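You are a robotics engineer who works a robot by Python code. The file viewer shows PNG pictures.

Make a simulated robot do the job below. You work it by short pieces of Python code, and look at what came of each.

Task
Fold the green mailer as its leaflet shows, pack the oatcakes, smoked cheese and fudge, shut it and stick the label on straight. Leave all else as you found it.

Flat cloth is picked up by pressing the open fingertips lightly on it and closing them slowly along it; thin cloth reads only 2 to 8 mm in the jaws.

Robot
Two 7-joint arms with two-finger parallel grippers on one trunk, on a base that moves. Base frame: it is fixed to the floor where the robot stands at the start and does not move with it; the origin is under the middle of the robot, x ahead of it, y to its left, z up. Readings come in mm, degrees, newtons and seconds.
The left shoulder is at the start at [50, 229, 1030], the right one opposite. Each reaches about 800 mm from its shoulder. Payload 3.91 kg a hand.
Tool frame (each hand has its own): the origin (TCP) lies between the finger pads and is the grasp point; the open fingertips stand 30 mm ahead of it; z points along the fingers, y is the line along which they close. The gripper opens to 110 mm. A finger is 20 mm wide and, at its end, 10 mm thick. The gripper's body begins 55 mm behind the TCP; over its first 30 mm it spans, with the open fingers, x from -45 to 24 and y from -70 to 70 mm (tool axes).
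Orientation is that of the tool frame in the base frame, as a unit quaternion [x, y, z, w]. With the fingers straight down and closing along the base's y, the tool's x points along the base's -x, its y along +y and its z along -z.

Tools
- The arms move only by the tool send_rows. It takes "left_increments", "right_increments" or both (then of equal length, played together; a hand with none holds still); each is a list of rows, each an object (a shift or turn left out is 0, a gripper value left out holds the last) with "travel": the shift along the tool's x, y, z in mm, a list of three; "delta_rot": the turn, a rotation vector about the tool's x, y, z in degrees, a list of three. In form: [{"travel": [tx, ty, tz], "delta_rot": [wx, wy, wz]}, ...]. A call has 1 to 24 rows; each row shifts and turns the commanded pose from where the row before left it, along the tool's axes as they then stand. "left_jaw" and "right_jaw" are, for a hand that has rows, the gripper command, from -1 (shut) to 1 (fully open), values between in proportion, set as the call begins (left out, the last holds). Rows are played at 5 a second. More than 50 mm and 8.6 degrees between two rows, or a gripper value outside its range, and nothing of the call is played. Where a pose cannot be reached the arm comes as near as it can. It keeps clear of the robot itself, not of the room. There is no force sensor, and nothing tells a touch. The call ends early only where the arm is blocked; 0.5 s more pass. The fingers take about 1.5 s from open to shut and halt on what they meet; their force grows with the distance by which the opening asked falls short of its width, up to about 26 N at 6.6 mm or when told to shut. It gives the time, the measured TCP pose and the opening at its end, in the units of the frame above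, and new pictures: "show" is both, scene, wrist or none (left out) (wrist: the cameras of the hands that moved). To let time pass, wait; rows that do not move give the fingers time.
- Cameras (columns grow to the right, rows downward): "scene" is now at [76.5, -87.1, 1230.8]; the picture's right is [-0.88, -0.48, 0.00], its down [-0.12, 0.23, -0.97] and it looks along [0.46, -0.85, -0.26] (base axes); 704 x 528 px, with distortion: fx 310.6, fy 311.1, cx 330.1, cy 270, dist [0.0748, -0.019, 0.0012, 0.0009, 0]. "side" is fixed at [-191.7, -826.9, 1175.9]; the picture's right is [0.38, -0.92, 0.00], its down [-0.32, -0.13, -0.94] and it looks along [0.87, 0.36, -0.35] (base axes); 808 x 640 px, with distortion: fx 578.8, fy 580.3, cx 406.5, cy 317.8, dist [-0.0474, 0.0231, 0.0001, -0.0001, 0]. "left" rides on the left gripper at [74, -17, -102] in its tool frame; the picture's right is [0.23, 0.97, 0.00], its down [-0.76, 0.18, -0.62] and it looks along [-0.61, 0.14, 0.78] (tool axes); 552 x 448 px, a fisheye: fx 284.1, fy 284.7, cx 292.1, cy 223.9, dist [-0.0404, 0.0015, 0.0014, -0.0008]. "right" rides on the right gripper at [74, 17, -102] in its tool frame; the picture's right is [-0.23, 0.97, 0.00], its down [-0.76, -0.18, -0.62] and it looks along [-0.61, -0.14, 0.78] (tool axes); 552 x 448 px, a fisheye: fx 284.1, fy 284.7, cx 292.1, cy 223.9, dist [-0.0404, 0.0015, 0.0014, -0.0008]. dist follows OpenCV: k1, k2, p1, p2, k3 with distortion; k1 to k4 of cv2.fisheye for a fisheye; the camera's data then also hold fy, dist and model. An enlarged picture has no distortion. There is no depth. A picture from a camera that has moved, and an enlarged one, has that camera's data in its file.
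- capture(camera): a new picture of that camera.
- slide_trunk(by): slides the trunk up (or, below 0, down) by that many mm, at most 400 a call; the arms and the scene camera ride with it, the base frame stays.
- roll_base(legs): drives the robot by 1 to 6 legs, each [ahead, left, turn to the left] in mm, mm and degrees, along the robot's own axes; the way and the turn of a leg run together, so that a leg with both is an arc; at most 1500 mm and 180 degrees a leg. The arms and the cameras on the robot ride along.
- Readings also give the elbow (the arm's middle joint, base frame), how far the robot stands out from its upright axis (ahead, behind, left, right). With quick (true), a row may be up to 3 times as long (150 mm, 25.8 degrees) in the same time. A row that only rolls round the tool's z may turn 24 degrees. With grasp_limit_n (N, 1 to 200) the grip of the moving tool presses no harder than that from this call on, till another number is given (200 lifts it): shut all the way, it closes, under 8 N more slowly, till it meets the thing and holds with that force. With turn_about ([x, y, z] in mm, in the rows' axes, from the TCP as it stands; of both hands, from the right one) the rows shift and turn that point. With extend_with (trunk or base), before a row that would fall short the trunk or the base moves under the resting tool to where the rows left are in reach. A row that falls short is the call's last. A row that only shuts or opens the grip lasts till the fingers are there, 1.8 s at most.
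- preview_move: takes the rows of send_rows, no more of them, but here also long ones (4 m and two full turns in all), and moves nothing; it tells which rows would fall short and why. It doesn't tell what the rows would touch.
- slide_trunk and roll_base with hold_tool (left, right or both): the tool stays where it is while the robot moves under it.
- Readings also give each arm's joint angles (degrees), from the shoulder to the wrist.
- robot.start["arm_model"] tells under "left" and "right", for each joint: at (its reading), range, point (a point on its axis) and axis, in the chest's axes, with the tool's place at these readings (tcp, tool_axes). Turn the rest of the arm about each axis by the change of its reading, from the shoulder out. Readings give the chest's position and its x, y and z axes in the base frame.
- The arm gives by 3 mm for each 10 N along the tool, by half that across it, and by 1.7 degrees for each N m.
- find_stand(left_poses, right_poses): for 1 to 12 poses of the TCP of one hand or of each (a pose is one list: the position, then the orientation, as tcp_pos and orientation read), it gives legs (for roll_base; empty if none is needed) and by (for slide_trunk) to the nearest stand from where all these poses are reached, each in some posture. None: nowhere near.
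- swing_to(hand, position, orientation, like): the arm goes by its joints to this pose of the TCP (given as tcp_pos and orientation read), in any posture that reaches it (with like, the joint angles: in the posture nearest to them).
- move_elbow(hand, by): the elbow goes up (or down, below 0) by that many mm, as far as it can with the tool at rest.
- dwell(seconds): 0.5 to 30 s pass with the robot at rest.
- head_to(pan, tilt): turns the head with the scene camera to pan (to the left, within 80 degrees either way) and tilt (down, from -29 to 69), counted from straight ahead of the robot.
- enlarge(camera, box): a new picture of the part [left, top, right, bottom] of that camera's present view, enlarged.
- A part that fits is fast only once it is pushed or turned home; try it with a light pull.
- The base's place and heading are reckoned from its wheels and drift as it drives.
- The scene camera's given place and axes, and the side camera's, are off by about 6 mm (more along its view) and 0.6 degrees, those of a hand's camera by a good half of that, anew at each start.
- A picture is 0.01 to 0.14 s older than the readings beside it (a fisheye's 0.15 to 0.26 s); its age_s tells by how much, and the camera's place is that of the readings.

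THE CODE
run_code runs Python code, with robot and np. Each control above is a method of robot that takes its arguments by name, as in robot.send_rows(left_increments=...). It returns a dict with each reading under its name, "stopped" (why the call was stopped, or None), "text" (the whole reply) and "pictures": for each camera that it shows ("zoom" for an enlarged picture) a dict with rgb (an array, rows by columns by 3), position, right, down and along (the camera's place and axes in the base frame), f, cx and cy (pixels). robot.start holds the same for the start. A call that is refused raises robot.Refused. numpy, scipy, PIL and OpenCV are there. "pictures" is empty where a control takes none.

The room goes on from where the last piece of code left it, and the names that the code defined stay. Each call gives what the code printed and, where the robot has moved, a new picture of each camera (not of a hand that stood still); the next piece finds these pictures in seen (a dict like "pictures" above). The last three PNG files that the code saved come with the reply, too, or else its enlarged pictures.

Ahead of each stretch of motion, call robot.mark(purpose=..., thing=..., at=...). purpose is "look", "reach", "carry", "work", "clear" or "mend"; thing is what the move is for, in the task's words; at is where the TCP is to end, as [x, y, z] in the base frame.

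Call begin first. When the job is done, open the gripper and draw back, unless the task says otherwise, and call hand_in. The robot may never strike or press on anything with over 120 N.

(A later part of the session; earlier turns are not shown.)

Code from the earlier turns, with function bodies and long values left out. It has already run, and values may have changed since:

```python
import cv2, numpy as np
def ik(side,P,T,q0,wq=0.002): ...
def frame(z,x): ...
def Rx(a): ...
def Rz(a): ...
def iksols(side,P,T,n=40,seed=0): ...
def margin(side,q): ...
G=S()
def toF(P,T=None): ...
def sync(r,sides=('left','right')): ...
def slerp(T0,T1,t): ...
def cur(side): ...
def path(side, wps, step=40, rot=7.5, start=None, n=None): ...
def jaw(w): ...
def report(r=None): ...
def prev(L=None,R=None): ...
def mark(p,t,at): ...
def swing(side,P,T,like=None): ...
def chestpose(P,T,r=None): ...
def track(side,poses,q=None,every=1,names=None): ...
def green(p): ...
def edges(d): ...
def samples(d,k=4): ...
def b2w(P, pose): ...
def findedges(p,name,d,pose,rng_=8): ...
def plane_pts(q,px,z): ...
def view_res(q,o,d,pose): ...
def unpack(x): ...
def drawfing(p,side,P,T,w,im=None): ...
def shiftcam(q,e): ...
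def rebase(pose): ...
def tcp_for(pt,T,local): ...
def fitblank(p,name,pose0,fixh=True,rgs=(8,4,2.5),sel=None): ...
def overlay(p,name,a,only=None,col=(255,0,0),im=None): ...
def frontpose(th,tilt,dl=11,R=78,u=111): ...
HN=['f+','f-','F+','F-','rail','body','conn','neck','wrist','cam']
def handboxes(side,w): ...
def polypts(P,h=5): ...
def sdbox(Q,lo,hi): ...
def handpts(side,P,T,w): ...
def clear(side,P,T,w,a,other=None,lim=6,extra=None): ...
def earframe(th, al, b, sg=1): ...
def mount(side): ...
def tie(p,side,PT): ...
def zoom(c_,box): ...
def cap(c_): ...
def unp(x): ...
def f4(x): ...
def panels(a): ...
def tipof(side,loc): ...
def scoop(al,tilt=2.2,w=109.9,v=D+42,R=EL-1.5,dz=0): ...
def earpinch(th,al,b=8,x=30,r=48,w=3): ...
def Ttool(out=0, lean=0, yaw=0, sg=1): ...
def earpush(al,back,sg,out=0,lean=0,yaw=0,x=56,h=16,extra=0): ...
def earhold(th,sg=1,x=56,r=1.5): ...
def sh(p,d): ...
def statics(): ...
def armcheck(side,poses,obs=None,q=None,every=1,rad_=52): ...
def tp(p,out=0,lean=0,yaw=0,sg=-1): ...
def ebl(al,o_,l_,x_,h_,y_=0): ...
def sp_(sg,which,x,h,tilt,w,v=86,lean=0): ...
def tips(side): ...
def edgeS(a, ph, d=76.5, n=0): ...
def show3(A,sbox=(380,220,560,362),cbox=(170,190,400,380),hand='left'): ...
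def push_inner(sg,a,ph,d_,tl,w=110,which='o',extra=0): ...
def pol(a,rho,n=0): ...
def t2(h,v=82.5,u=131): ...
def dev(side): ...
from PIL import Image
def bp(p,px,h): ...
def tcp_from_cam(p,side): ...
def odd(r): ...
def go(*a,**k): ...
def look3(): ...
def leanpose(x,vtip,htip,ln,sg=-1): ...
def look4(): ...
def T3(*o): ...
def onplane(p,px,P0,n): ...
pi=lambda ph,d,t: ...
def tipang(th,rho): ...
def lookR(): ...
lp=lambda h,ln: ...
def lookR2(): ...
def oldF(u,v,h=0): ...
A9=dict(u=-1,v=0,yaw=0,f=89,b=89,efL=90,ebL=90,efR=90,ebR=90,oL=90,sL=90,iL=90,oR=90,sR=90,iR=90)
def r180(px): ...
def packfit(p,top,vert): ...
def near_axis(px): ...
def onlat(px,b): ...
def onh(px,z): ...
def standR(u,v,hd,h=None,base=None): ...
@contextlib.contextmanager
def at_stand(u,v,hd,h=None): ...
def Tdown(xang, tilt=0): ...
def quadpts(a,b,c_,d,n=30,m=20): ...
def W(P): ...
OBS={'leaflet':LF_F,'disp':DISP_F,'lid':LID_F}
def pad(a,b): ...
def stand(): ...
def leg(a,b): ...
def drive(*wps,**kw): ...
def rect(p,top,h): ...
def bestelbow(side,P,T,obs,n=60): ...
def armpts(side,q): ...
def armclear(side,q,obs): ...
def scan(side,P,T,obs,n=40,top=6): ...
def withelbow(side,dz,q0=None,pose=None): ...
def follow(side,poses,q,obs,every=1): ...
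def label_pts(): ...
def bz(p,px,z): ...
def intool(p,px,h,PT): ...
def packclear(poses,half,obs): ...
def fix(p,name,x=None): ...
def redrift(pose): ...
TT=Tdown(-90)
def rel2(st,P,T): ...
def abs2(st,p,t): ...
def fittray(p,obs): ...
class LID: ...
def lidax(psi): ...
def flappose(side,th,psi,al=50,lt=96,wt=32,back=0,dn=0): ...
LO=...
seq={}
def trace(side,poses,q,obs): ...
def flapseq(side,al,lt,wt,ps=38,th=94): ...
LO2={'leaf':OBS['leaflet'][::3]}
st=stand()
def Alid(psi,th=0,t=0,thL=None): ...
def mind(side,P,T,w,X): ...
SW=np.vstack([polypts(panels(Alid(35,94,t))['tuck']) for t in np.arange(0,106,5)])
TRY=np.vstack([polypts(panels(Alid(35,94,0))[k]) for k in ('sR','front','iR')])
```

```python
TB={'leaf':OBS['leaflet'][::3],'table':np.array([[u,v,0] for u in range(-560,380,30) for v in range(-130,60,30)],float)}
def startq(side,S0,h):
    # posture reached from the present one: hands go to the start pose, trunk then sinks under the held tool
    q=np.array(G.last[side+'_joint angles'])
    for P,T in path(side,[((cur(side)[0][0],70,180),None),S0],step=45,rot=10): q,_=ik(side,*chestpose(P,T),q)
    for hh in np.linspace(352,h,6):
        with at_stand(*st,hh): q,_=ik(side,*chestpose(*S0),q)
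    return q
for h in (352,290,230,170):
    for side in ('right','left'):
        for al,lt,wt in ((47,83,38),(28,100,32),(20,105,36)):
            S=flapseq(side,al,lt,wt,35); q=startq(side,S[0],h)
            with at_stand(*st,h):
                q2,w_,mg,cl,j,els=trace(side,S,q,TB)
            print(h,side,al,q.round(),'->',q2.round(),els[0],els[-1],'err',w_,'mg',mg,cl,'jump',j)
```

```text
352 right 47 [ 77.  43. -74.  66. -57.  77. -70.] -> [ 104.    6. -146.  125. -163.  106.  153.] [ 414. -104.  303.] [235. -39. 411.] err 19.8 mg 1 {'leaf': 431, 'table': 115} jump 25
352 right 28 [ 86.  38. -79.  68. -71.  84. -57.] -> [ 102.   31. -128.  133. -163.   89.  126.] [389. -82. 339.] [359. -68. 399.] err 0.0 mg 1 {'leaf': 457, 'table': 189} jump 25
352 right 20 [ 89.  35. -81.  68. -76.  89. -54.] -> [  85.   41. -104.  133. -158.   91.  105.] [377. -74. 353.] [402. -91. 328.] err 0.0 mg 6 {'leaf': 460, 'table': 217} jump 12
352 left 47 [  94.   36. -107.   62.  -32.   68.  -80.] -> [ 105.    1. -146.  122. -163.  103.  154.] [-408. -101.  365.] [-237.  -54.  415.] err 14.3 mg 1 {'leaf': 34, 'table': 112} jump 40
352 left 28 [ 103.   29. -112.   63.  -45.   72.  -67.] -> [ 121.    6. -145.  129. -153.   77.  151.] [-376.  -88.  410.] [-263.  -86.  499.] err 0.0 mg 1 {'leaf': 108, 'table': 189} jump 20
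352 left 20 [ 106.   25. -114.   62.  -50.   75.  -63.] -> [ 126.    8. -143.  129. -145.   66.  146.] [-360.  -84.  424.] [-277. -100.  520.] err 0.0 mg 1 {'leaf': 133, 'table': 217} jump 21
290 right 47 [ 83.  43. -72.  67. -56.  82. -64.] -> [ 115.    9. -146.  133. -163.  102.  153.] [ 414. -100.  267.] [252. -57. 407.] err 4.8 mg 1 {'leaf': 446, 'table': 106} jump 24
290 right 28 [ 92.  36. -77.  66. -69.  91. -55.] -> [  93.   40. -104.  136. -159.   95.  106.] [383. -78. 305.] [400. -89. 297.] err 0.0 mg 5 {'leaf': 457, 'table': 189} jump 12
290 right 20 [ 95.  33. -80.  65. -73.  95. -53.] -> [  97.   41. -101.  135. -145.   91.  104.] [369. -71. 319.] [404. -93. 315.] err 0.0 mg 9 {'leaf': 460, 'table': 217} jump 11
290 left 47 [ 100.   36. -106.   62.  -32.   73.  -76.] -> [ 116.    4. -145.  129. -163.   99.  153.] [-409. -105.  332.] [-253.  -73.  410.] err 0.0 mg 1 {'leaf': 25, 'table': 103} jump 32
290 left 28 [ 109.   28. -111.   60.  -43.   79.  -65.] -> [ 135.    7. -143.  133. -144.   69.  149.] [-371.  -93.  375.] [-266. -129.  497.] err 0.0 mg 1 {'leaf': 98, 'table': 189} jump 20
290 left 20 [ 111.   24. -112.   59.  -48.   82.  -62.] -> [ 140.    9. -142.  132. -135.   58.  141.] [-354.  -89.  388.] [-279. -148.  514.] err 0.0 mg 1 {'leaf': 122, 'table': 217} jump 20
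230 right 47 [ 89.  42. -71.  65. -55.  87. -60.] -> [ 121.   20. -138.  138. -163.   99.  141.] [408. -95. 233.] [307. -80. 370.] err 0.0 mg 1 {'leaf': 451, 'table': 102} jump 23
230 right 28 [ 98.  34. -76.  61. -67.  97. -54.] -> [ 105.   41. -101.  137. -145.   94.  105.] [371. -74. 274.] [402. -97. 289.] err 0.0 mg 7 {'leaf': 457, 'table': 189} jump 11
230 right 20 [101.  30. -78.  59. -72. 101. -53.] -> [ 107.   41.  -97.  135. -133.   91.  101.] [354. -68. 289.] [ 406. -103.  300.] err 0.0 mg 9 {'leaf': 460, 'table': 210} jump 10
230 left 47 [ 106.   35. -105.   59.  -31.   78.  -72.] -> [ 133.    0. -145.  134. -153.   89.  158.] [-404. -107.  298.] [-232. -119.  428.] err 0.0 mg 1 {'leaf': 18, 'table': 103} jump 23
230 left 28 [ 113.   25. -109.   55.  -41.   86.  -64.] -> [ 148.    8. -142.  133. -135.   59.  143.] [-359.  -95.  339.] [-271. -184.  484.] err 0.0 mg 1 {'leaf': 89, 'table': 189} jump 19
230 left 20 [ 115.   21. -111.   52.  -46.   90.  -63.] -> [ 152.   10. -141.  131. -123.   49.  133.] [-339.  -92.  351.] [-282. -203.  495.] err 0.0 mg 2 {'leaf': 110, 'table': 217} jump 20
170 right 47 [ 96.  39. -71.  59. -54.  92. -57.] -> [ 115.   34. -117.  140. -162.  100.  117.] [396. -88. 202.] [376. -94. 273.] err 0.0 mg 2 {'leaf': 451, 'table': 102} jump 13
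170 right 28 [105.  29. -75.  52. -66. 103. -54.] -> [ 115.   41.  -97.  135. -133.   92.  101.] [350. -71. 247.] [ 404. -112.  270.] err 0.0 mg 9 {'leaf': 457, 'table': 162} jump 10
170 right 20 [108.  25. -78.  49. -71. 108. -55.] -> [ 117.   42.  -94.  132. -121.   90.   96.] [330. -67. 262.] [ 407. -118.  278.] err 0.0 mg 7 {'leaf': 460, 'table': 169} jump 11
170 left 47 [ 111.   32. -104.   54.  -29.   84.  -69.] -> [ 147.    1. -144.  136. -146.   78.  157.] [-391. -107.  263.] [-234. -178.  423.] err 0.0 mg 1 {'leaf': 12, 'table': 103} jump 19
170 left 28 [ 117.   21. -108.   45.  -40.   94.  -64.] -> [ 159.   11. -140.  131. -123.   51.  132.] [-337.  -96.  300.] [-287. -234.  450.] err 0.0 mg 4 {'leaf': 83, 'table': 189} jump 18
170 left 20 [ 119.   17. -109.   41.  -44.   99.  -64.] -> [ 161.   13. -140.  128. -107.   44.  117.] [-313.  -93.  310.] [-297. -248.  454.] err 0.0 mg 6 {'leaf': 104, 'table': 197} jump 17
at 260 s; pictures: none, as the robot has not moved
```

```python
GR=(46,83,38); GL=(28,100,32); PS=33
def tuckpose(psi,tt,w=56.5,u=55,d=47,tilt=25,lean=0,gap=0):
    # left hand, closing along v; front finger's tip edge on the tuck's outer face
    l_,n_=lidax(psi); C=np.array([u,LID.hv,LID.hh])+LID.Ld*l_; e,N=lidax(psi+tt); N=-N
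    X=C+d*e+(1.5+gap)*N
    T=Rx(lean)@Tdown(0,-tilt)
    # tool y is along -v; front finger on +y
    cs=np.array([[x,y,30.] for x in(-10,10) for y in (w/2,w/2+10)])@T.T
    lo=cs[np.argmin(cs@N)]; mid=cs[np.argsort(cs[:,2])[:2]].mean(0)
    k=np.clip((psi+tt-lean-90)/30,-.5,.5)   # blend from outer to inner edge
    ref=mid-T[:,1]*10*k
    return X-ref+N*((ref-lo)@N),T
print(Tdown(0,-25).round(2))
for h in (230,200,170,140):
    S=flapseq('right',*GR,PS,92); q=startq('right',S[0],h)
    with at_stand(*st,h):
        q2,w_,mg,cl,j,els=trace('right',S,q,TB); print(h,'R',q.round(),q2.round(),els[-1],w_,mg,cl,j)
    S=flapseq('left',*GL,PS,92); q=startq('left',S[0],h)
    with at_stand(*st,h):
        q2,w_,mg,cl,j,els=trace('left',S,q,TB); print(h,'L',q.round(),q2.round(),els[-1],w_,mg,cl,j)
        b=flappose('left',92,PS,*GL,back=75); t0=tuckpose(PS,0,gap=12)
        S2=path('left',[b,(b[0]+np.array([0,20,70]),slerp(b[1],t0[1],.4)),(t0[0]+np.array([-60,0,45]),t0[1]),t0],start=S[-1],rot=8)+[tuckpose(PS,t) for t in np.linspace(0,105,8)]
        q3,w_,mg,cl,j,els=trace('left',S2,q2,TB); print('   tuck',q3.round(),els[-9],els[-1],w_,mg,cl,j)
for t in np.linspace(0,105,8):
    P,T=tuckpose(PS,t); print(t,P.round(1),clear('left',P,T,56.5,Alid(PS,90,t),other=('right',*flappose('right',90,PS,*GR),3),lim=20))
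```

```text
[[ 0.91  0.    0.42]
 [ 0.   -1.    0.  ]
 [ 0.42  0.   -0.91]]
230 R [ 90.  42. -72.  64. -56.  87. -60.] [ 121.   25. -135.  139. -163.   95.  134.] [333. -87. 367.] 0.0 1 {'leaf': 459, 'table': 117} 25
230 L [ 113.   25. -109.   55.  -41.   86.  -64.] [ 149.   10. -142.  133. -133.   56.  138.] [-284. -188.  485.] 0.0 1 {'leaf': 89, 'table': 199} 19
   tuck [ 122.   10. -108.   76.  -43.   66.  -35.] [-241.  -99.  401.] [-277.  -94.  388.] 0.0 1 {'leaf': 187, 'table': 217} 23
200 R [ 93.  40. -71.  62. -55.  90. -58.] [ 115.   34. -122.  140. -163.   96.  120.] [375. -94. 304.] 0.0 1 {'leaf': 459, 'table': 117} 13
200 L [ 115.   24. -108.   51.  -41.   90.  -64.] [ 154.   12. -141.  132. -127.   52.  132.] [-290. -213.  469.] 0.0 3 {'leaf': 85, 'table': 199} 18
   tuck [ 122.    9. -104.   73.  -44.   71.  -34.] [-229. -101.  374.] [-275.  -96.  361.] 0.0 3 {'leaf': 176, 'table': 217} 20
170 R [ 96.  39. -71.  59. -55.  93. -57.] [ 115.   38. -114.  140. -159.   96.  113.] [ 390. -102.  272.] 0.0 4 {'leaf': 459, 'table': 117} 13
170 L [ 117.   21. -108.   45.  -40.   94.  -64.] [ 159.   13. -140.  130. -120.   49.  126.] [-298. -237.  449.] 0.0 5 {'leaf': 83, 'table': 194} 17
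   tuck [ 124.    8. -102.   69.  -43.   76.  -34.] [-211. -106.  350.] [-269. -100.  339.] 0.0 2 {'leaf': 173, 'table': 208} 19
140 R [100.  37. -71.  55. -54.  96. -56.] [ 118.   39. -109.  140. -154.   95.  109.] [ 397. -112.  251.] 0.0 4 {'leaf': 459, 'table': 117} 12
140 L [ 119.   18. -107.   38.  -39.   99.  -65.] [ 164.   14. -140.  128. -113.   45.  119.] [-298. -262.  428.] 0.0 4 {'leaf': 82, 'table': 171} 17
   tuck [125.   7. -99.  64. -43.  80. -34.] [-181. -113.  323.] [-261. -103.  315.] 0.0 1 {'leaf': 170, 'table': 185} 30
0.0 [ 51.4  93.9 285.8] f+/tuck:1 F+/tuck:11
15.0 [ 51.4  84.4 278.1] f+/tuck:1 F+/tuck:18
30.0 [ 51.4  77.1 268.3] f+/tuck:1
45.0 [ 51.4  71.7 257. ] f+/tuck:1
60.0 [ 51.4  65.3 244.8] f-/lid:10 f+/tuck:1 f-/tuck:11
75.0 [ 51.4  63.1 232.5] f-/lid:2 F-/lid:17 f+/tuck:1 f-/tuck:9 F-/tuck:17
90.0 [ 51.4  68.  221.2] f-/lid:-0 F-/lid:14 f+/tuck:1 f-/tuck:14 F-/tuck:15
105.0 [ 51.4  75.7 211.7] f-/lid:1 F-/lid:15 f+/tuck:1 F+/tuck:19
at 260 s; pictures: none, as the robot has not moved
```

```python
pR=flappose('right',0,-3,*GR,back=70); pL=flappose('left',0,-3,*GL,back=75)
R=path('right',[((75,89,65),TT,15),((76,80,150),TT),((210,100,240),slerp(TT,pR[1],.6)),pR],step=45,rot=8.2)
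L=path('left',[((-205,95,265),slerp(cur('left')[1],pL[1],.6)),pL],step=20,rot=5.2)
L,R=pad(L,R); print(len(L),len(R))
for i,((P,T),(P2,T2)) in enumerate(zip(L,R)):
    print(i,P.round(),clear('left',P,T,48,Alid(-3),lim=14,extra={'leaf':OBS['leaflet']}),'|',P2.round(),clear('right',P2,T2,48,Alid(-3),lim=14))
prev(L=L,R=R)
```

```text
19 19
0 [-192.   21.  185.]  | [76. 89. 50.] f-/efR:12 F-/efR:8 f-/ebR:11 F-/ebR:7 F-/oR:10 F-/sR:4 f-/iR:8 F-/iR:4
1 [-193.   28.  193.]  | [75. 89. 65.] f-/efR:12 F-/efR:9 f-/ebR:12 F-/ebR:8 F-/oR:11 F-/sR:4 f-/iR:8 F-/iR:4
2 [-194.   36.  201.]  | [ 76.  84. 108.] f-/sR:8 f-/iR:8
3 [-196.   43.  209.]  | [ 76.  80. 150.] 
4 [-197.   51.  217.]  | [ 93.  82. 161.] 
5 [-198.   58.  225.]  | [110.  85. 172.] 
6 [-200.   65.  233.]  | [126.  88. 184.] 
7 [-201.   73.  241.]  | [143.  90. 195.] 
8 [-202.   80.  249.]  | [160.  92. 206.] 
9 [-204.   88.  257.]  | [176.  95. 218.] 
10 [-205.   95.  265.]  | [193.  98. 229.] 
11 [-204.  105.  266.]  | [210. 100. 240.] 
12 [-203.  115.  267.]  | [213. 115. 239.] 
13 [-201.  126.  268.]  | [216. 130. 237.] 
14 [-200.  136.  269.]  | [219. 145. 236.] f+/dR:9
15 [-199.  146.  270.]  | [221. 160. 234.] f+/dR:14
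16 [-198.  156.  271.]  | [224. 175. 233.] 
17 [-197.  167.  272.]  | [224. 175. 233.] 
18 [-196.  177.  273.]  | [224. 175. 233.] 
every row is in reach
at 260 s; pictures: scene, side
```

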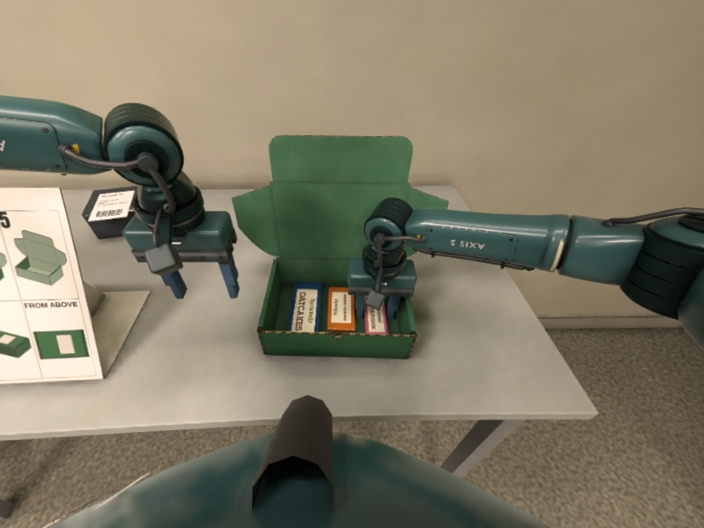

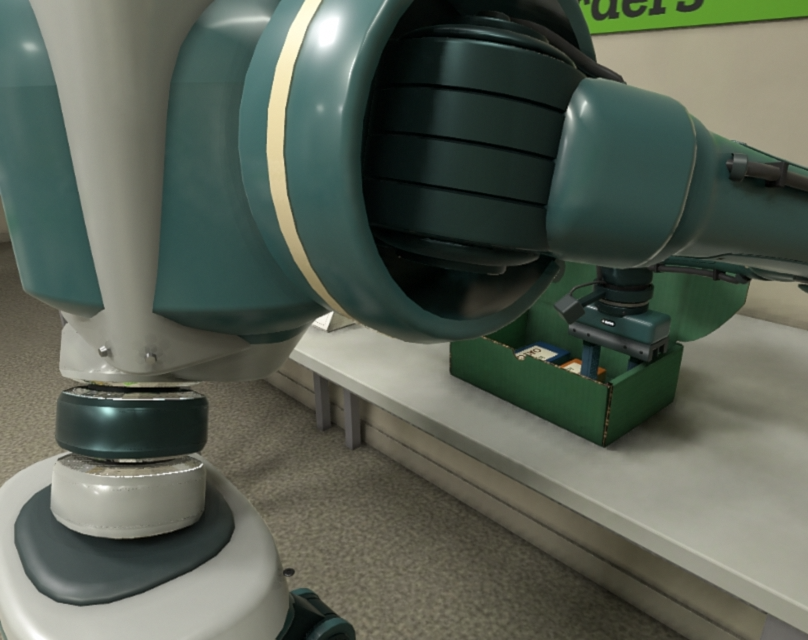

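```python
pR=flappose('right',0,-3,*GR,back=82); pL=flappose('left',0,-3,*GL,back=78)
R=path('right',[((75,89,65),TT,15),((76,80,150),TT),((218,100,248),slerp(TT,pR[1],.6)),pR],step=45,rot=8.2)
L=path('left',[((-205,95,268),slerp(cur('left')[1],pL[1],.6)),pL],step=22,rot=6)
L,R=pad(L,R); print(len(L))
mark('reach','dust flaps of the lid',pR[0])
r=go(L=L,R=R,lw=48,show='both')
```

```text
17
left  P[-197.   176.9  276.9] dev[-0.  -0.2  1.4] rot[-0.1  0.2 -0.1] w=48.5 q=[ 110.   31. -112.   60.  -43.   82.  -68.] el=[-385. -100.  442.]
right P[231.2 176.5 241.4] dev[-1.7  1.2  0.4] rot[-0.2 -0.3  0.1] w=48.0 q=[ 84.  48. -75.  63. -54.  86. -71.] el=[ 430. -109.  337.]
t 263.7 stopped None chest [  -2.7 -395.3  353.8]
at 264 s; pictures: scene, right, left, side
```

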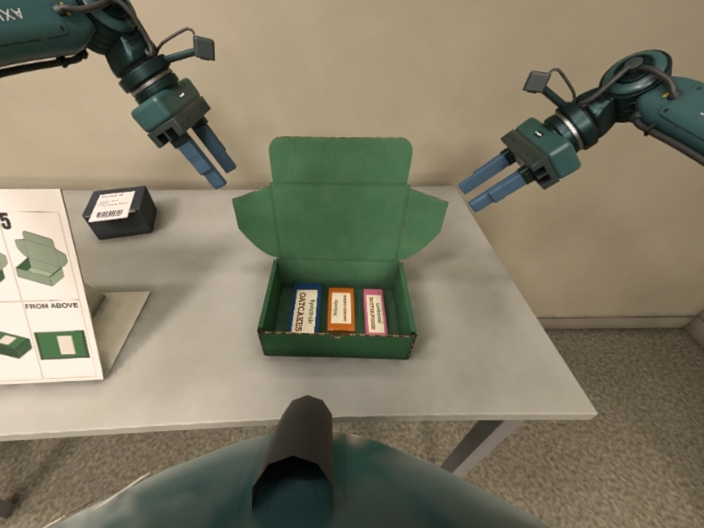

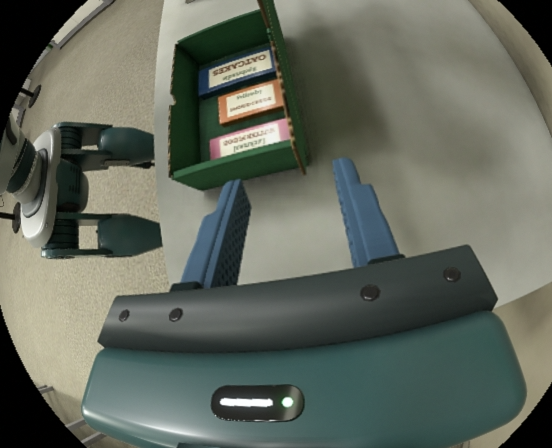

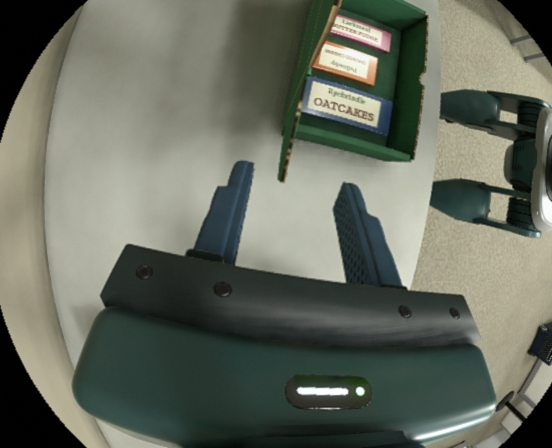

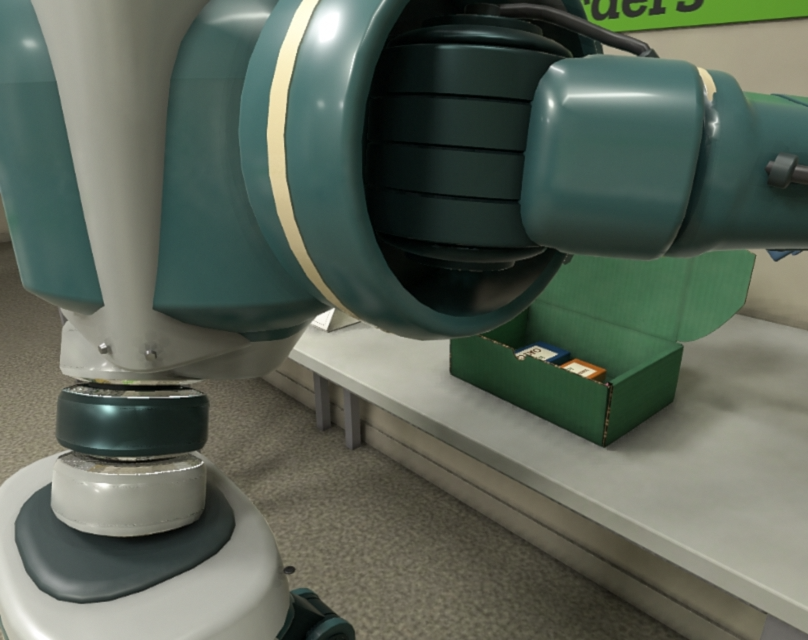

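```python
zs=zoom('scene',(210,120,470,370)); zr=zoom('right',(150,0,370,200)); zl=zoom('left',(240,0,460,200))
A0=Alid(-3)
overlay(zs,'scene',A0,only=('lid','tuck','dL','dR','front','sL','sR')).save('a.png'); overlay(zr,'right',A0,only=('lid','tuck','dL','dR','front','sL','sR')).save('b.png'); overlay(zl,'left',A0,only=('lid','tuck','dL','dR','front','sL','sR')).save('c.png')
print(zs['rgb'].shape,zr['rgb'].shape)
```

```text
(525, 704, 3) (552, 552, 3)
at 264 s; pictures: a.png, b.png, c.png
```

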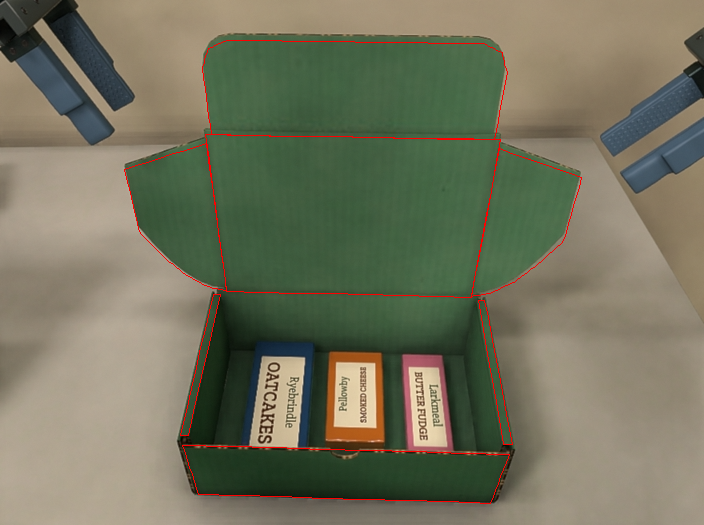

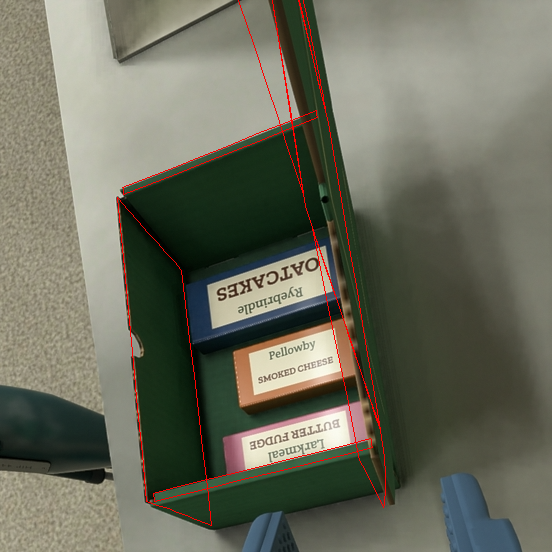

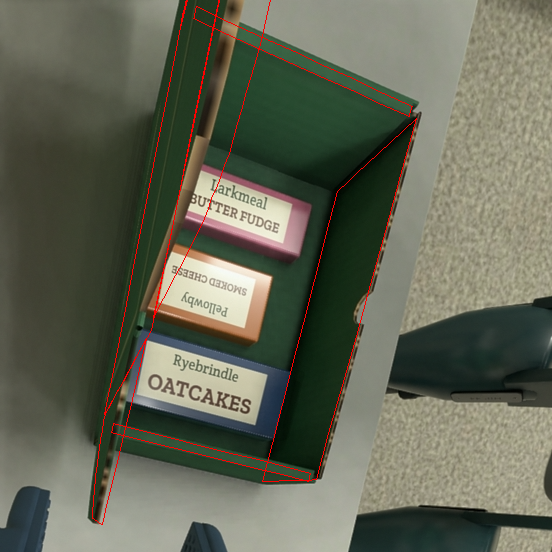

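```python
def crop(p,box,k=4): return Image.fromarray(p['rgb']).crop(box).resize(((box[2]-box[0])*k,(box[3]-box[1])*k),Image.BICUBIC)
im=Image.new('RGB',(1500,1000))
im.paste(crop(zr,(280,150,380,275)),(0,0)); im.paste(crop(zr,(330,410,430,535)),(0,500))
im.paste(crop(zl,(100,280,200,405)),(400,0)); im.paste(crop(zl,(60,420,160,545)),(400,500))
im.paste(crop(zs,(110,110,240,235)),(800,0)); im.paste(crop(zs,(470,120,600,245)),(800,500))
im.save('a.png')
S_,R_,L_=fix(zs,'scene'),fix(zr,'right'),fix(zl,'left')
print('flapR',T3((S_,581,173),(R_,390,503))); print('flapL',T3((S_,125,166),(L_,96,522)))
print('lidR',T3((S_,501,135),(R_,325,200))); print('lidL',T3((S_,205,129),(L_,143,325)))
```

```text
flapR (array([193.3, 184. , 201.2]), [6.9, 6.9])
flapL (array([-183.7,  176.7,  208.2]), [0.3, 0.3])
lidR (array([114.9, 181.7, 239.1]), [0.2, 0.2])
lidL (array([-114.3,  178.9,  241.5]), [0.2, 0.2])
at 264 s; pictures: a.png
```

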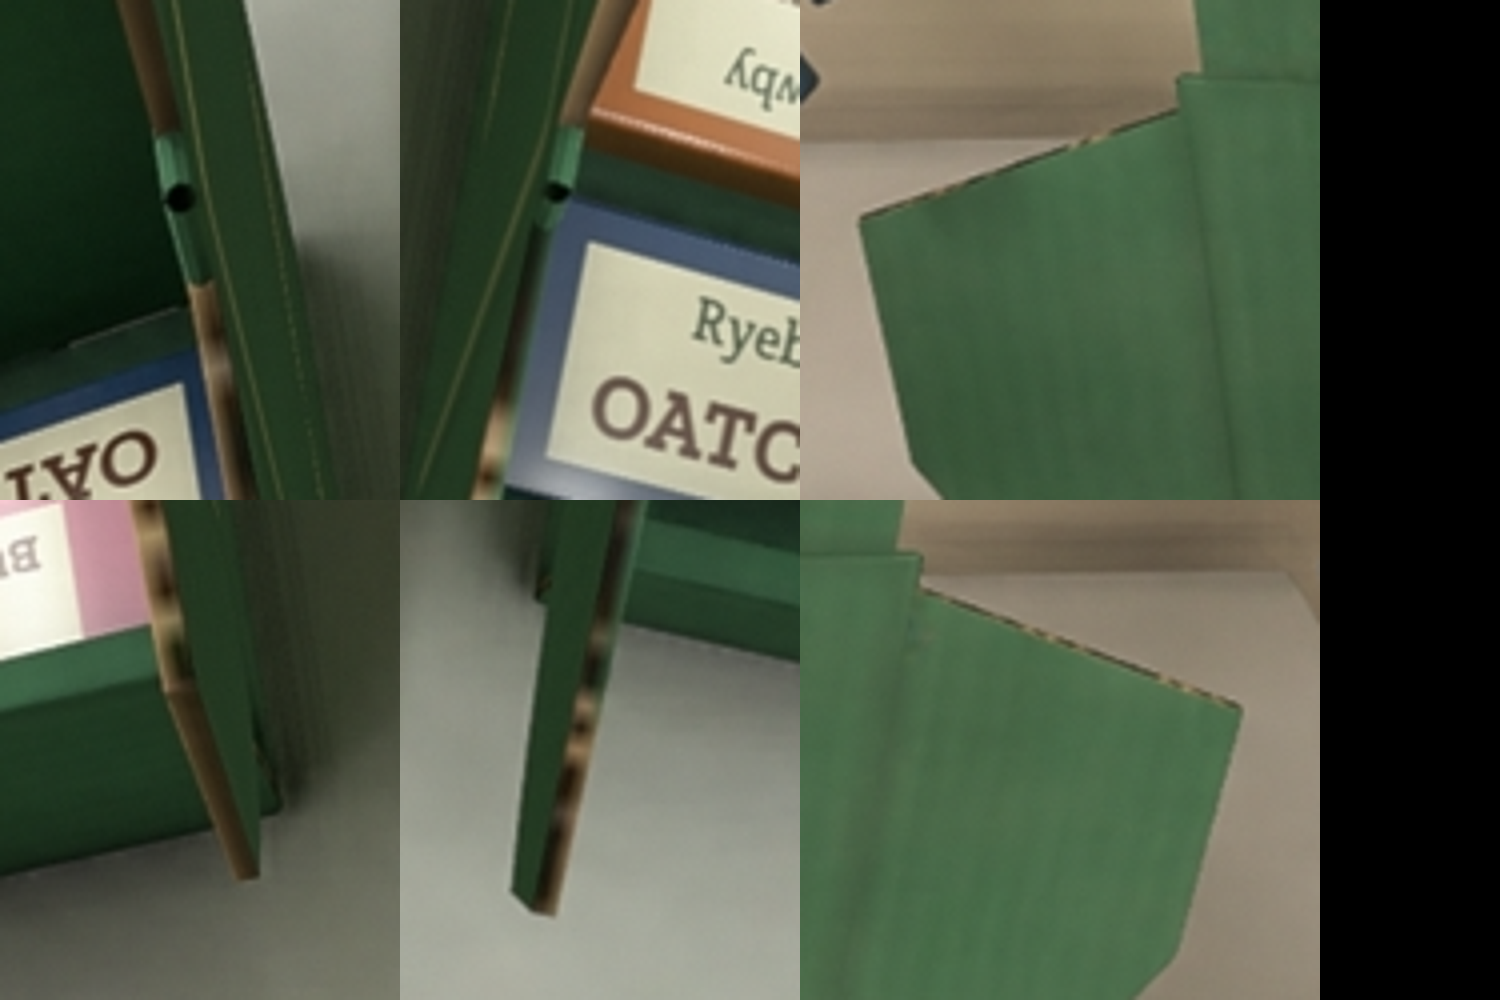

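```python
print('flapR top',T3((S_,580.5,172),(R_,374.5,457.5))); print('flapR low',T3((S_,564,236),(R_,392,504.5)))
print('flapL top',T3((S_,125,164.5),(L_,96.3,523))); print('flapL low',T3((S_,138,226.5),(L_,90,518)))
print('lidR',T3((S_,500.3,134.3),(R_,324.7,199.3))); print('lidL',T3((S_,205.5,129.5),(L_,139.5,327.5)))
print('FR',T3((S_,513,451),(R_,149,502))); print('FL',T3((S_,180,441),(L_,318,480)))
print('FRfromL',T3((S_,513,451),(L_,418,112))); print('FLfromR',T3((S_,180,441),(R_,119,196)))
print('notch',T3((S_,345,458),(L_,355,308),(R_,143,349)))
for nm,px in (('hL',(224,291)),('hR',(475,295))):
    print(nm,[bp(S_,px,h) for h in (79,80.5,82)])
```

```text
flapR top (array([184.2, 179.4, 208.2]), [0.6, 0.6])
flapR low (array([184.1, 174.6, 147.7]), [0.3, 0.3])
flapL top (array([-183.8,  176.8,  209.5]), [0.0, 0.0])
flapL low (array([-184.1,  172.3,  150.3]), [0.3, 0.3])
lidR (array([114.5, 181.8, 239.3]), [0.1, 0.1])
lidL (array([-114.6,  179.9,  240.4]), [0.1, 0.1])
FR (array([124.7,  -1.1,  81.7]), [0.6, 0.6])
FL (array([-123.4,   -2.5,   84.5]), [0.5, 0.5])
FRfromL (array([124.7,  -1.8,  81.9]), [0.4, 0.4])
FLfromR (array([-123.9,   -1.2,   80.6]), [1.3, 1.3])
notch (array([ 1.6, -2.1, 70.9]), [2.6, 2.9, 1.7])
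hL [array([-117. ,  168.8,   79. ]), array([-116.6,  167.2,   80.5]), array([-116.2,  165.6,   82. ])]
hR [array([118. , 171.1,  79. ]), array([117.6, 169.5,  80.5]), array([117.2, 167.9,  82. ])]
at 264 s; pictures: none, as the robot has not moved
```

```python
LID.hv=168.0; LID.hh=80.4; LID.Ld=160; LID.cw=114.4; LID.yaw=0.3; PS0=-4.6
_fp=flappose
def yawed(P,T):
    c0=np.array([0,LID.hv,0]); Rm=Rz(LID.yaw); return c0+Rm@(P-c0),Rm@T
def flappose(*a,**k): return yawed(*_fp(*a,**k))
mark('reach','dust flaps of the lid',cur('right')[0])
c0={s_:G.cmd[s_] for s_ in ('left','right')}
r=robot.slide_trunk(by=-178,hold_tool='both'); sync(r); odd(r); report(r); print(r['text'])
print([ (toF(G.cmd[s_][0])-toF(c0[s_][0])).round(1) for s_ in c0])
```

```text
left  P[-196.4  176.9  278.7] dev[0. 0. 0.] rot[0. 0. 0.] w=48.5 q=[ 120.   14. -108.   23.  -39.  110.  -72.] el=[-301.  -87.  323.]
right P[231.2 175.5 243.6] dev[0. 0. 0.] rot[0. 0. 0.] w=48.0 q=[105.  38. -74.  47. -52. 103. -62.] el=[393. -89. 245.]
t 266.9 stopped None chest [  -1.7 -396.9  175.1]
time: 266.9
left_tcp_pos: [726.3, -600.8, 1077.1]
left_orientation: [-0.519, 0.82, -0.106, -0.218]
left_gripper_width: 48.5
left_joint angles: [120.2, 14.1, -108.5, 23.1, -38.7, 109.5, -71.8]
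left_elbow: [534.5, -391.8, 1121.7]
right_tcp_pos: [538.8, -985.1, 1042.0]
right_orientation: [0.785, 0.482, 0.316, -0.227]
right_gripper_width: 48.0
right_joint angles: [104.9, 38.4, -74.1, 46.8, -51.9, 103.3, -62.0]
right_elbow: [229.9, -1015.3, 1043.2]
trunk travel left (down, up): [-192.0, 311.0]
robot x, y, heading: [125.5, -523.4, -24.0]
stands out: [641.0, 295.0, 346.0, 471.0]
chest position: [125.0, -526.1, 973.5]
chest axes: [[0.9142, -0.4052, 0.0], [0.4052, 0.9142, 0.0], [0.0, 0.0, 1.0]]
head pan, tilt: [0.0, 45.0]
[array([ 0.6, -0.2,  3.2]), array([-1.6,  0.2,  2.6])]
at 267 s; pictures: scene, side
```

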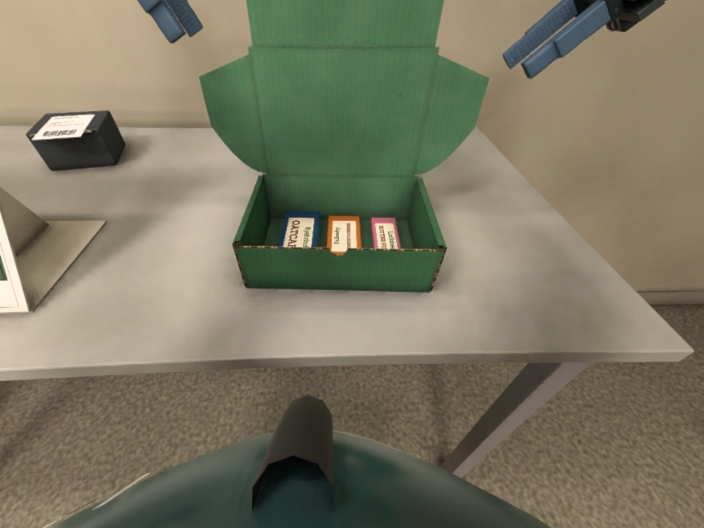

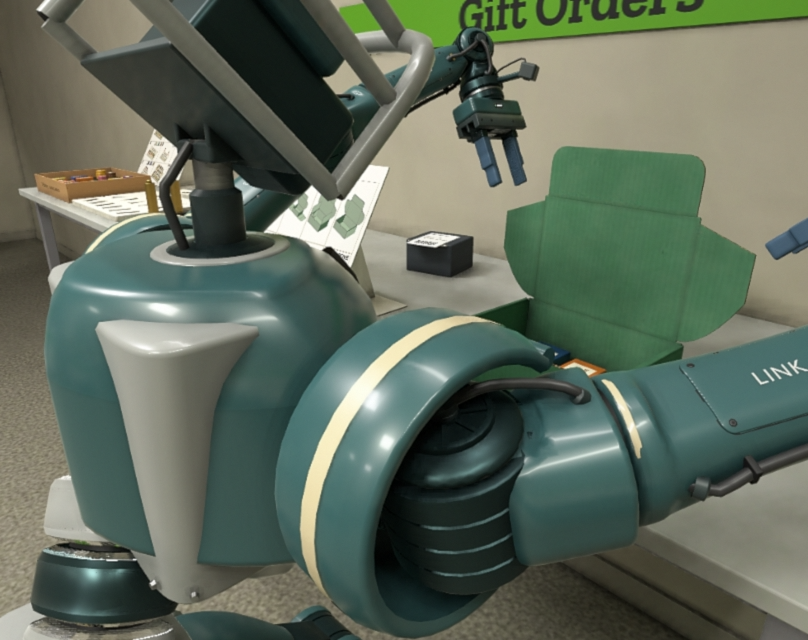

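```python
def seqFP(side,g):
    A=[flappose(side,t,PS0,*g) for t in np.linspace(0,95,14)[1:]]
    B=[flappose(side,th,ps,*g) for ps,th in ((2,95),(9,95),(16,94),(22,93),(28,91),(33,89.5))]
    return A,B
aR=path('right',[flappose('right',0,PS0,*GR,back=50),flappose('right',0,PS0,*GR)],step=25)
aL=path('left',[flappose('left',0,PS0,*GL,back=50),flappose('left',0,PS0,*GL)],step=25)
AR,BR=seqFP('right',GR); AL,BL=seqFP('left',GL)
print(len(aR),len(aL))
prev(L=aL+AL+BL,R=aR+AR+BR)
for side,S in (('left',aL+AL+BL),('right',aR+AR+BR)):
    q=follow(side,S,np.array(G.last[side+'_joint angles']),TB,3)
for t,ps in [(0,PS0),(30,PS0),(60,PS0),(95,PS0),(95,9),(93,22),(89.5,33)]:
    A=Alid(ps,t); A['v']=1
    print(t,ps,clear('right',*flappose('right',t,ps,*GR),3,A,other=('left',*flappose('left',t,ps,*GL),3),lim=14),'|',clear('left',*flappose('left',t,ps,*GL),3,A,lim=14))
```

```text
4 4
every row is in reach
0 [-190.  179.  265.] err 0.0 [ 119.   15. -108.   25.  -38.  108.  -71.] [-301.  -87.  318.] {'leaf': 107, 'table': 200}
3 [-161.  177.  206.] err 0.0 [ 117.   21. -109.   44.  -38.   95.  -64.] [-333.  -90.  303.] {'leaf': 82, 'table': 196}
6 [-157.  160.  208.] err 0.0 [ 125.   29. -114.   66.  -41.   79.  -37.] [-374. -124.  328.] {'leaf': 101, 'table': 210}
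9 [-148.  146.  209.] err 0.0 [ 133.   30. -121.   79.  -46.   68.   -9.] [-380. -151.  357.] {'leaf': 137, 'table': 220}
12 [-133.  136.  210.] err 0.0 [ 141.   25. -128.   85.  -50.   62.   19.] [-355. -169.  392.] {'leaf': 181, 'table': 225}
15 [-116.  132.  210.] err 0.0 [ 146.   15. -134.   86.  -50.   62.   44.] [-305. -177.  419.] {'leaf': 227, 'table': 225}
18 [-110.  102.  198.] err 0.0 [ 157.   13. -140.  104.  -64.   47.   71.] [-292. -222.  449.] {'leaf': 264, 'table': 225}
21 [-113.   67.  170.] err 0.0 [ 163.   11. -143.  127. -110.   40.  117.] [-284. -250.  463.] {'leaf': 271, 'table': 222}
22 [-114.   60.  161.] err 0.0 [ 160.   13. -142.  132. -123.   47.  127.] [-292. -238.  457.] {'leaf': 269, 'table': 199}
0 [221. 178. 231.] err 0.0 [103.  38. -74.  48. -52. 102. -62.] [392. -85. 240.] {'leaf': 636, 'table': 162}
3 [174. 177. 184.] err 0.0 [ 98.  38. -75.  58. -52.  93. -58.] [395. -82. 214.] {'leaf': 636, 'table': 145}
6 [170. 155. 186.] err 0.0 [100.  51. -78.  83. -60.  74. -30.] [ 445. -123.  215.] {'leaf': 634, 'table': 151}
9 [158. 136. 187.] err 0.0 [105.  55. -82. 100. -77.  65.   5.] [ 461. -145.  229.] {'leaf': 596, 'table': 166}
12 [139. 123. 188.] err 0.0 [111.  51. -87. 110. -96.  70.  41.] [ 447. -136.  252.] {'leaf': 541, 'table': 178}
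15 [117. 118. 189.] err 0.0 [ 116.   40.  -91.  111. -105.   84.   71.] [ 403. -108.  283.] {'leaf': 473, 'table': 187}
18 [110.  94. 174.] err 0.0 [ 116.   39.  -95.  124. -122.   89.   92.] [ 396. -104.  284.] {'leaf': 454, 'table': 187}
21 [114.  67. 144.] err 0.0 [ 115.   40. -109.  139. -152.   92.  107.] [ 403. -104.  274.] {'leaf': 466, 'table': 142}
22 [115.  62. 135.] err 0.0 [ 118.   38. -119.  141. -160.   93.  114.] [ 394. -104.  288.] {'leaf': 469, 'table': 117}
0 -4.6 f+/dR:1 f-/dR:-1 F+/dR:1 F-/dR:-1 | f+/dL:1 f-/dL:-1 F+/dL:1 F-/dL:-1
30 -4.6 f+/dR:1 f-/dR:-1 F+/dR:1 F-/dR:-1 | f+/dL:0 f-/dL:-1 F+/dL:1 F-/dL:-1
60 -4.6 f+/dR:1 f-/dR:-1 F+/dR:1 F-/dR:-1 | f+/dL:0 f-/dL:-0 F+/dL:0 F-/dL:-0
95 -4.6 f+/dR:0 f-/dR:-1 F+/dR:1 F-/dR:-1 | f+/dL:-0 f-/dL:0 F+/dL:-0 F-/dL:0
95 9 f+/dR:1 f-/dR:-1 F+/dR:1 F-/dR:-1 | f+/dL:-0 f-/dL:0 F+/dL:-0 F-/dL:0
93 22 f+/dR:1 f-/dR:-1 F+/dR:1 F-/dR:-1 | f+/dL:-0 f-/dL:-0 F+/dL:0 F-/dL:-0
89.5 33 f+/dR:1 f-/dR:-1 F+/dR:1 F-/dR:-1 | f+/dL:0 f-/dL:-0 F+/dL:0 F-/dL:-0
at 267 s; pictures: scene, side
```

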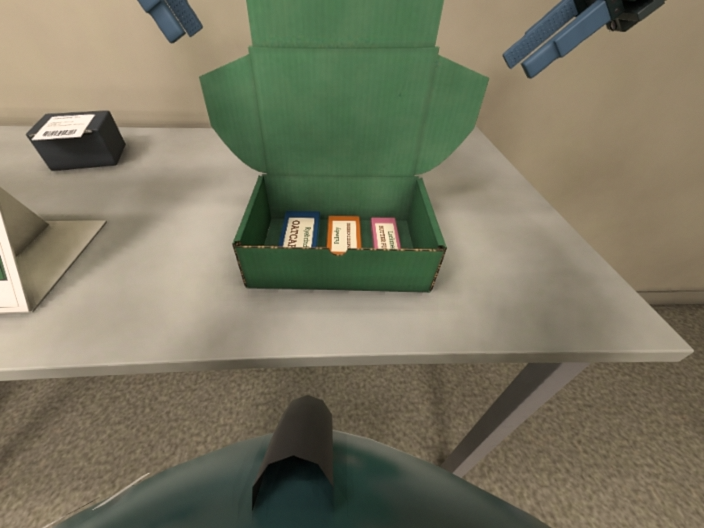

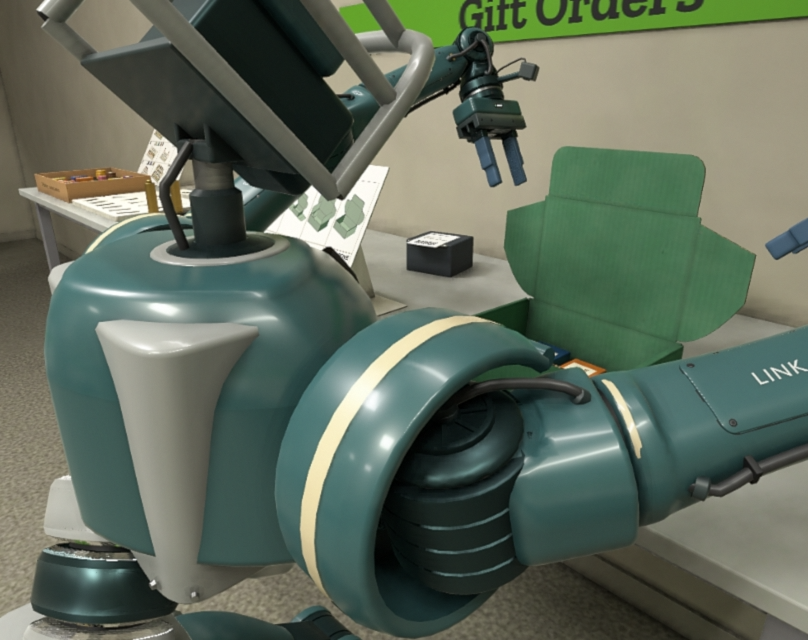

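```python
mark('reach','dust flaps of the lid',aR[-1][0])
r=robot.head_to(pan=0,tilt=26); G.last=r
r=go(L=aL,R=aR,lw=24,rw=24)
zr=zoom('right',(190,60,390,260)); zl=zoom('left',(190,60,390,260))
def A_(ps,th=0,t=0,thL=None):
    a=Alid(ps,th,t,thL); a['b']=87.3; a['l']=ps+2.7; return a
im=Image.new('RGB',(1104,552)); im.paste(overlay(zl,'left',A_(PS0),only=('dL',)),(0,0)); im.paste(overlay(zr,'right',A_(PS0),only=('dR',)),(552,0)); im.save('a.png')
```

```text
left  P[-161.5  177.3  203.8] dev[-0.9  0.  -2.7] rot[ 0.2 -0.   0.2] w=24.2 q=[ 117.   22. -108.   46.  -40.   94.  -64.] el=[-335.  -89.  300.]
right P[172.8 176.8 183. ] dev[-1.1 -0.4 -0.9] rot[ 0.   0.3 -0.2] w=24.3 q=[ 97.  39. -74.  59. -52.  92. -57.] el=[396. -81. 208.]
t 269.5 stopped None chest [  -1.6 -396.8  175.1]
at 270 s; pictures: scene, right, left, side, a.png
```

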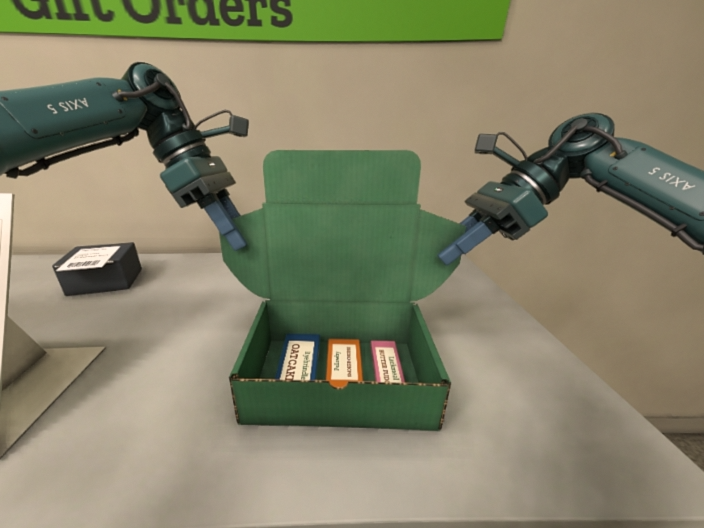

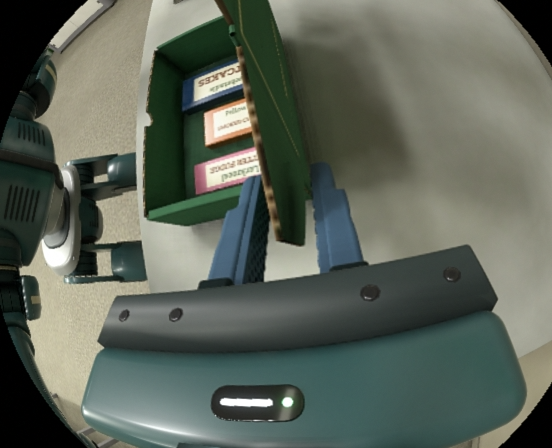

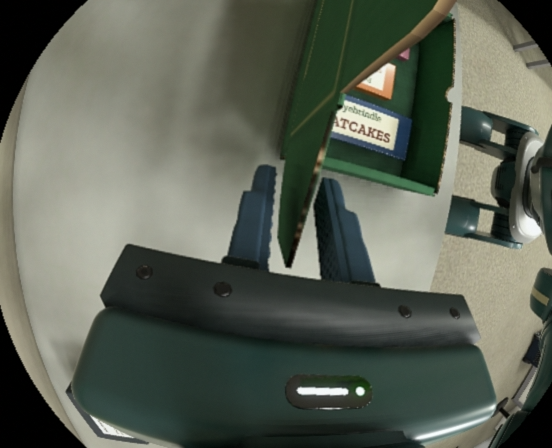

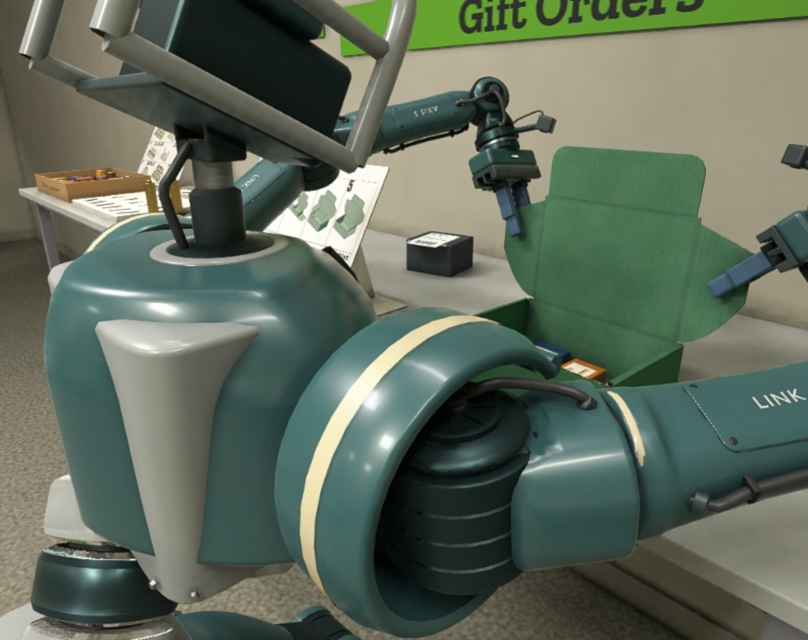

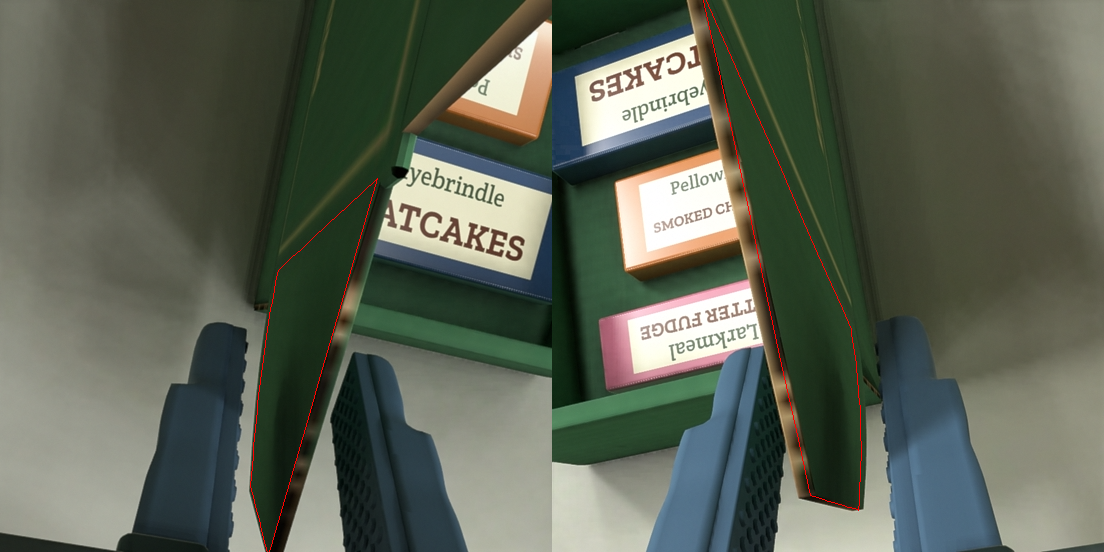

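```python
sync(G.last); LID.hv=167.1
gL=flappose('left',0,PS0,*GL); gR=flappose('right',0,PS0,*GR)
r=go(L=[gL]*2,R=[gR]*2,lw=0,rw=0)
zr=zoom('right',(190,60,390,260)); zl=zoom('left',(190,60,390,260))
def A_(ps,th=0,t=0,thL=None):
    a=Alid(ps,th,t,thL); a['b']=88; a['l']=ps+2; return a
im=Image.new('RGB',(1104,552)); im.paste(overlay(zl,'left',A_(PS0),only=('dL','sL')),(0,0)); im.paste(overlay(zr,'right',A_(PS0),only=('dR','sR')),(552,0)); im.save('a.png')
```

```text
left  P[-159.7  175.6  207.1] dev[ 0.8 -0.8  0.6] rot[-0.2 -0.1  0.1] w=2.6 q=[ 117.   21. -108.   45.  -39.   95.  -63.] el=[-333.  -89.  302.]
right P[173.5 177.8 183. ] dev[-0.4  1.5 -0.9] rot[ 0.   0.3 -0.2] w=2.5 q=[ 97.  39. -74.  59. -52.  92. -57.] el=[396. -81. 208.]
t 270.1 stopped None chest [  -1.7 -396.7  175.1]
at 270 s; pictures: scene, right, left, side, a.png
```

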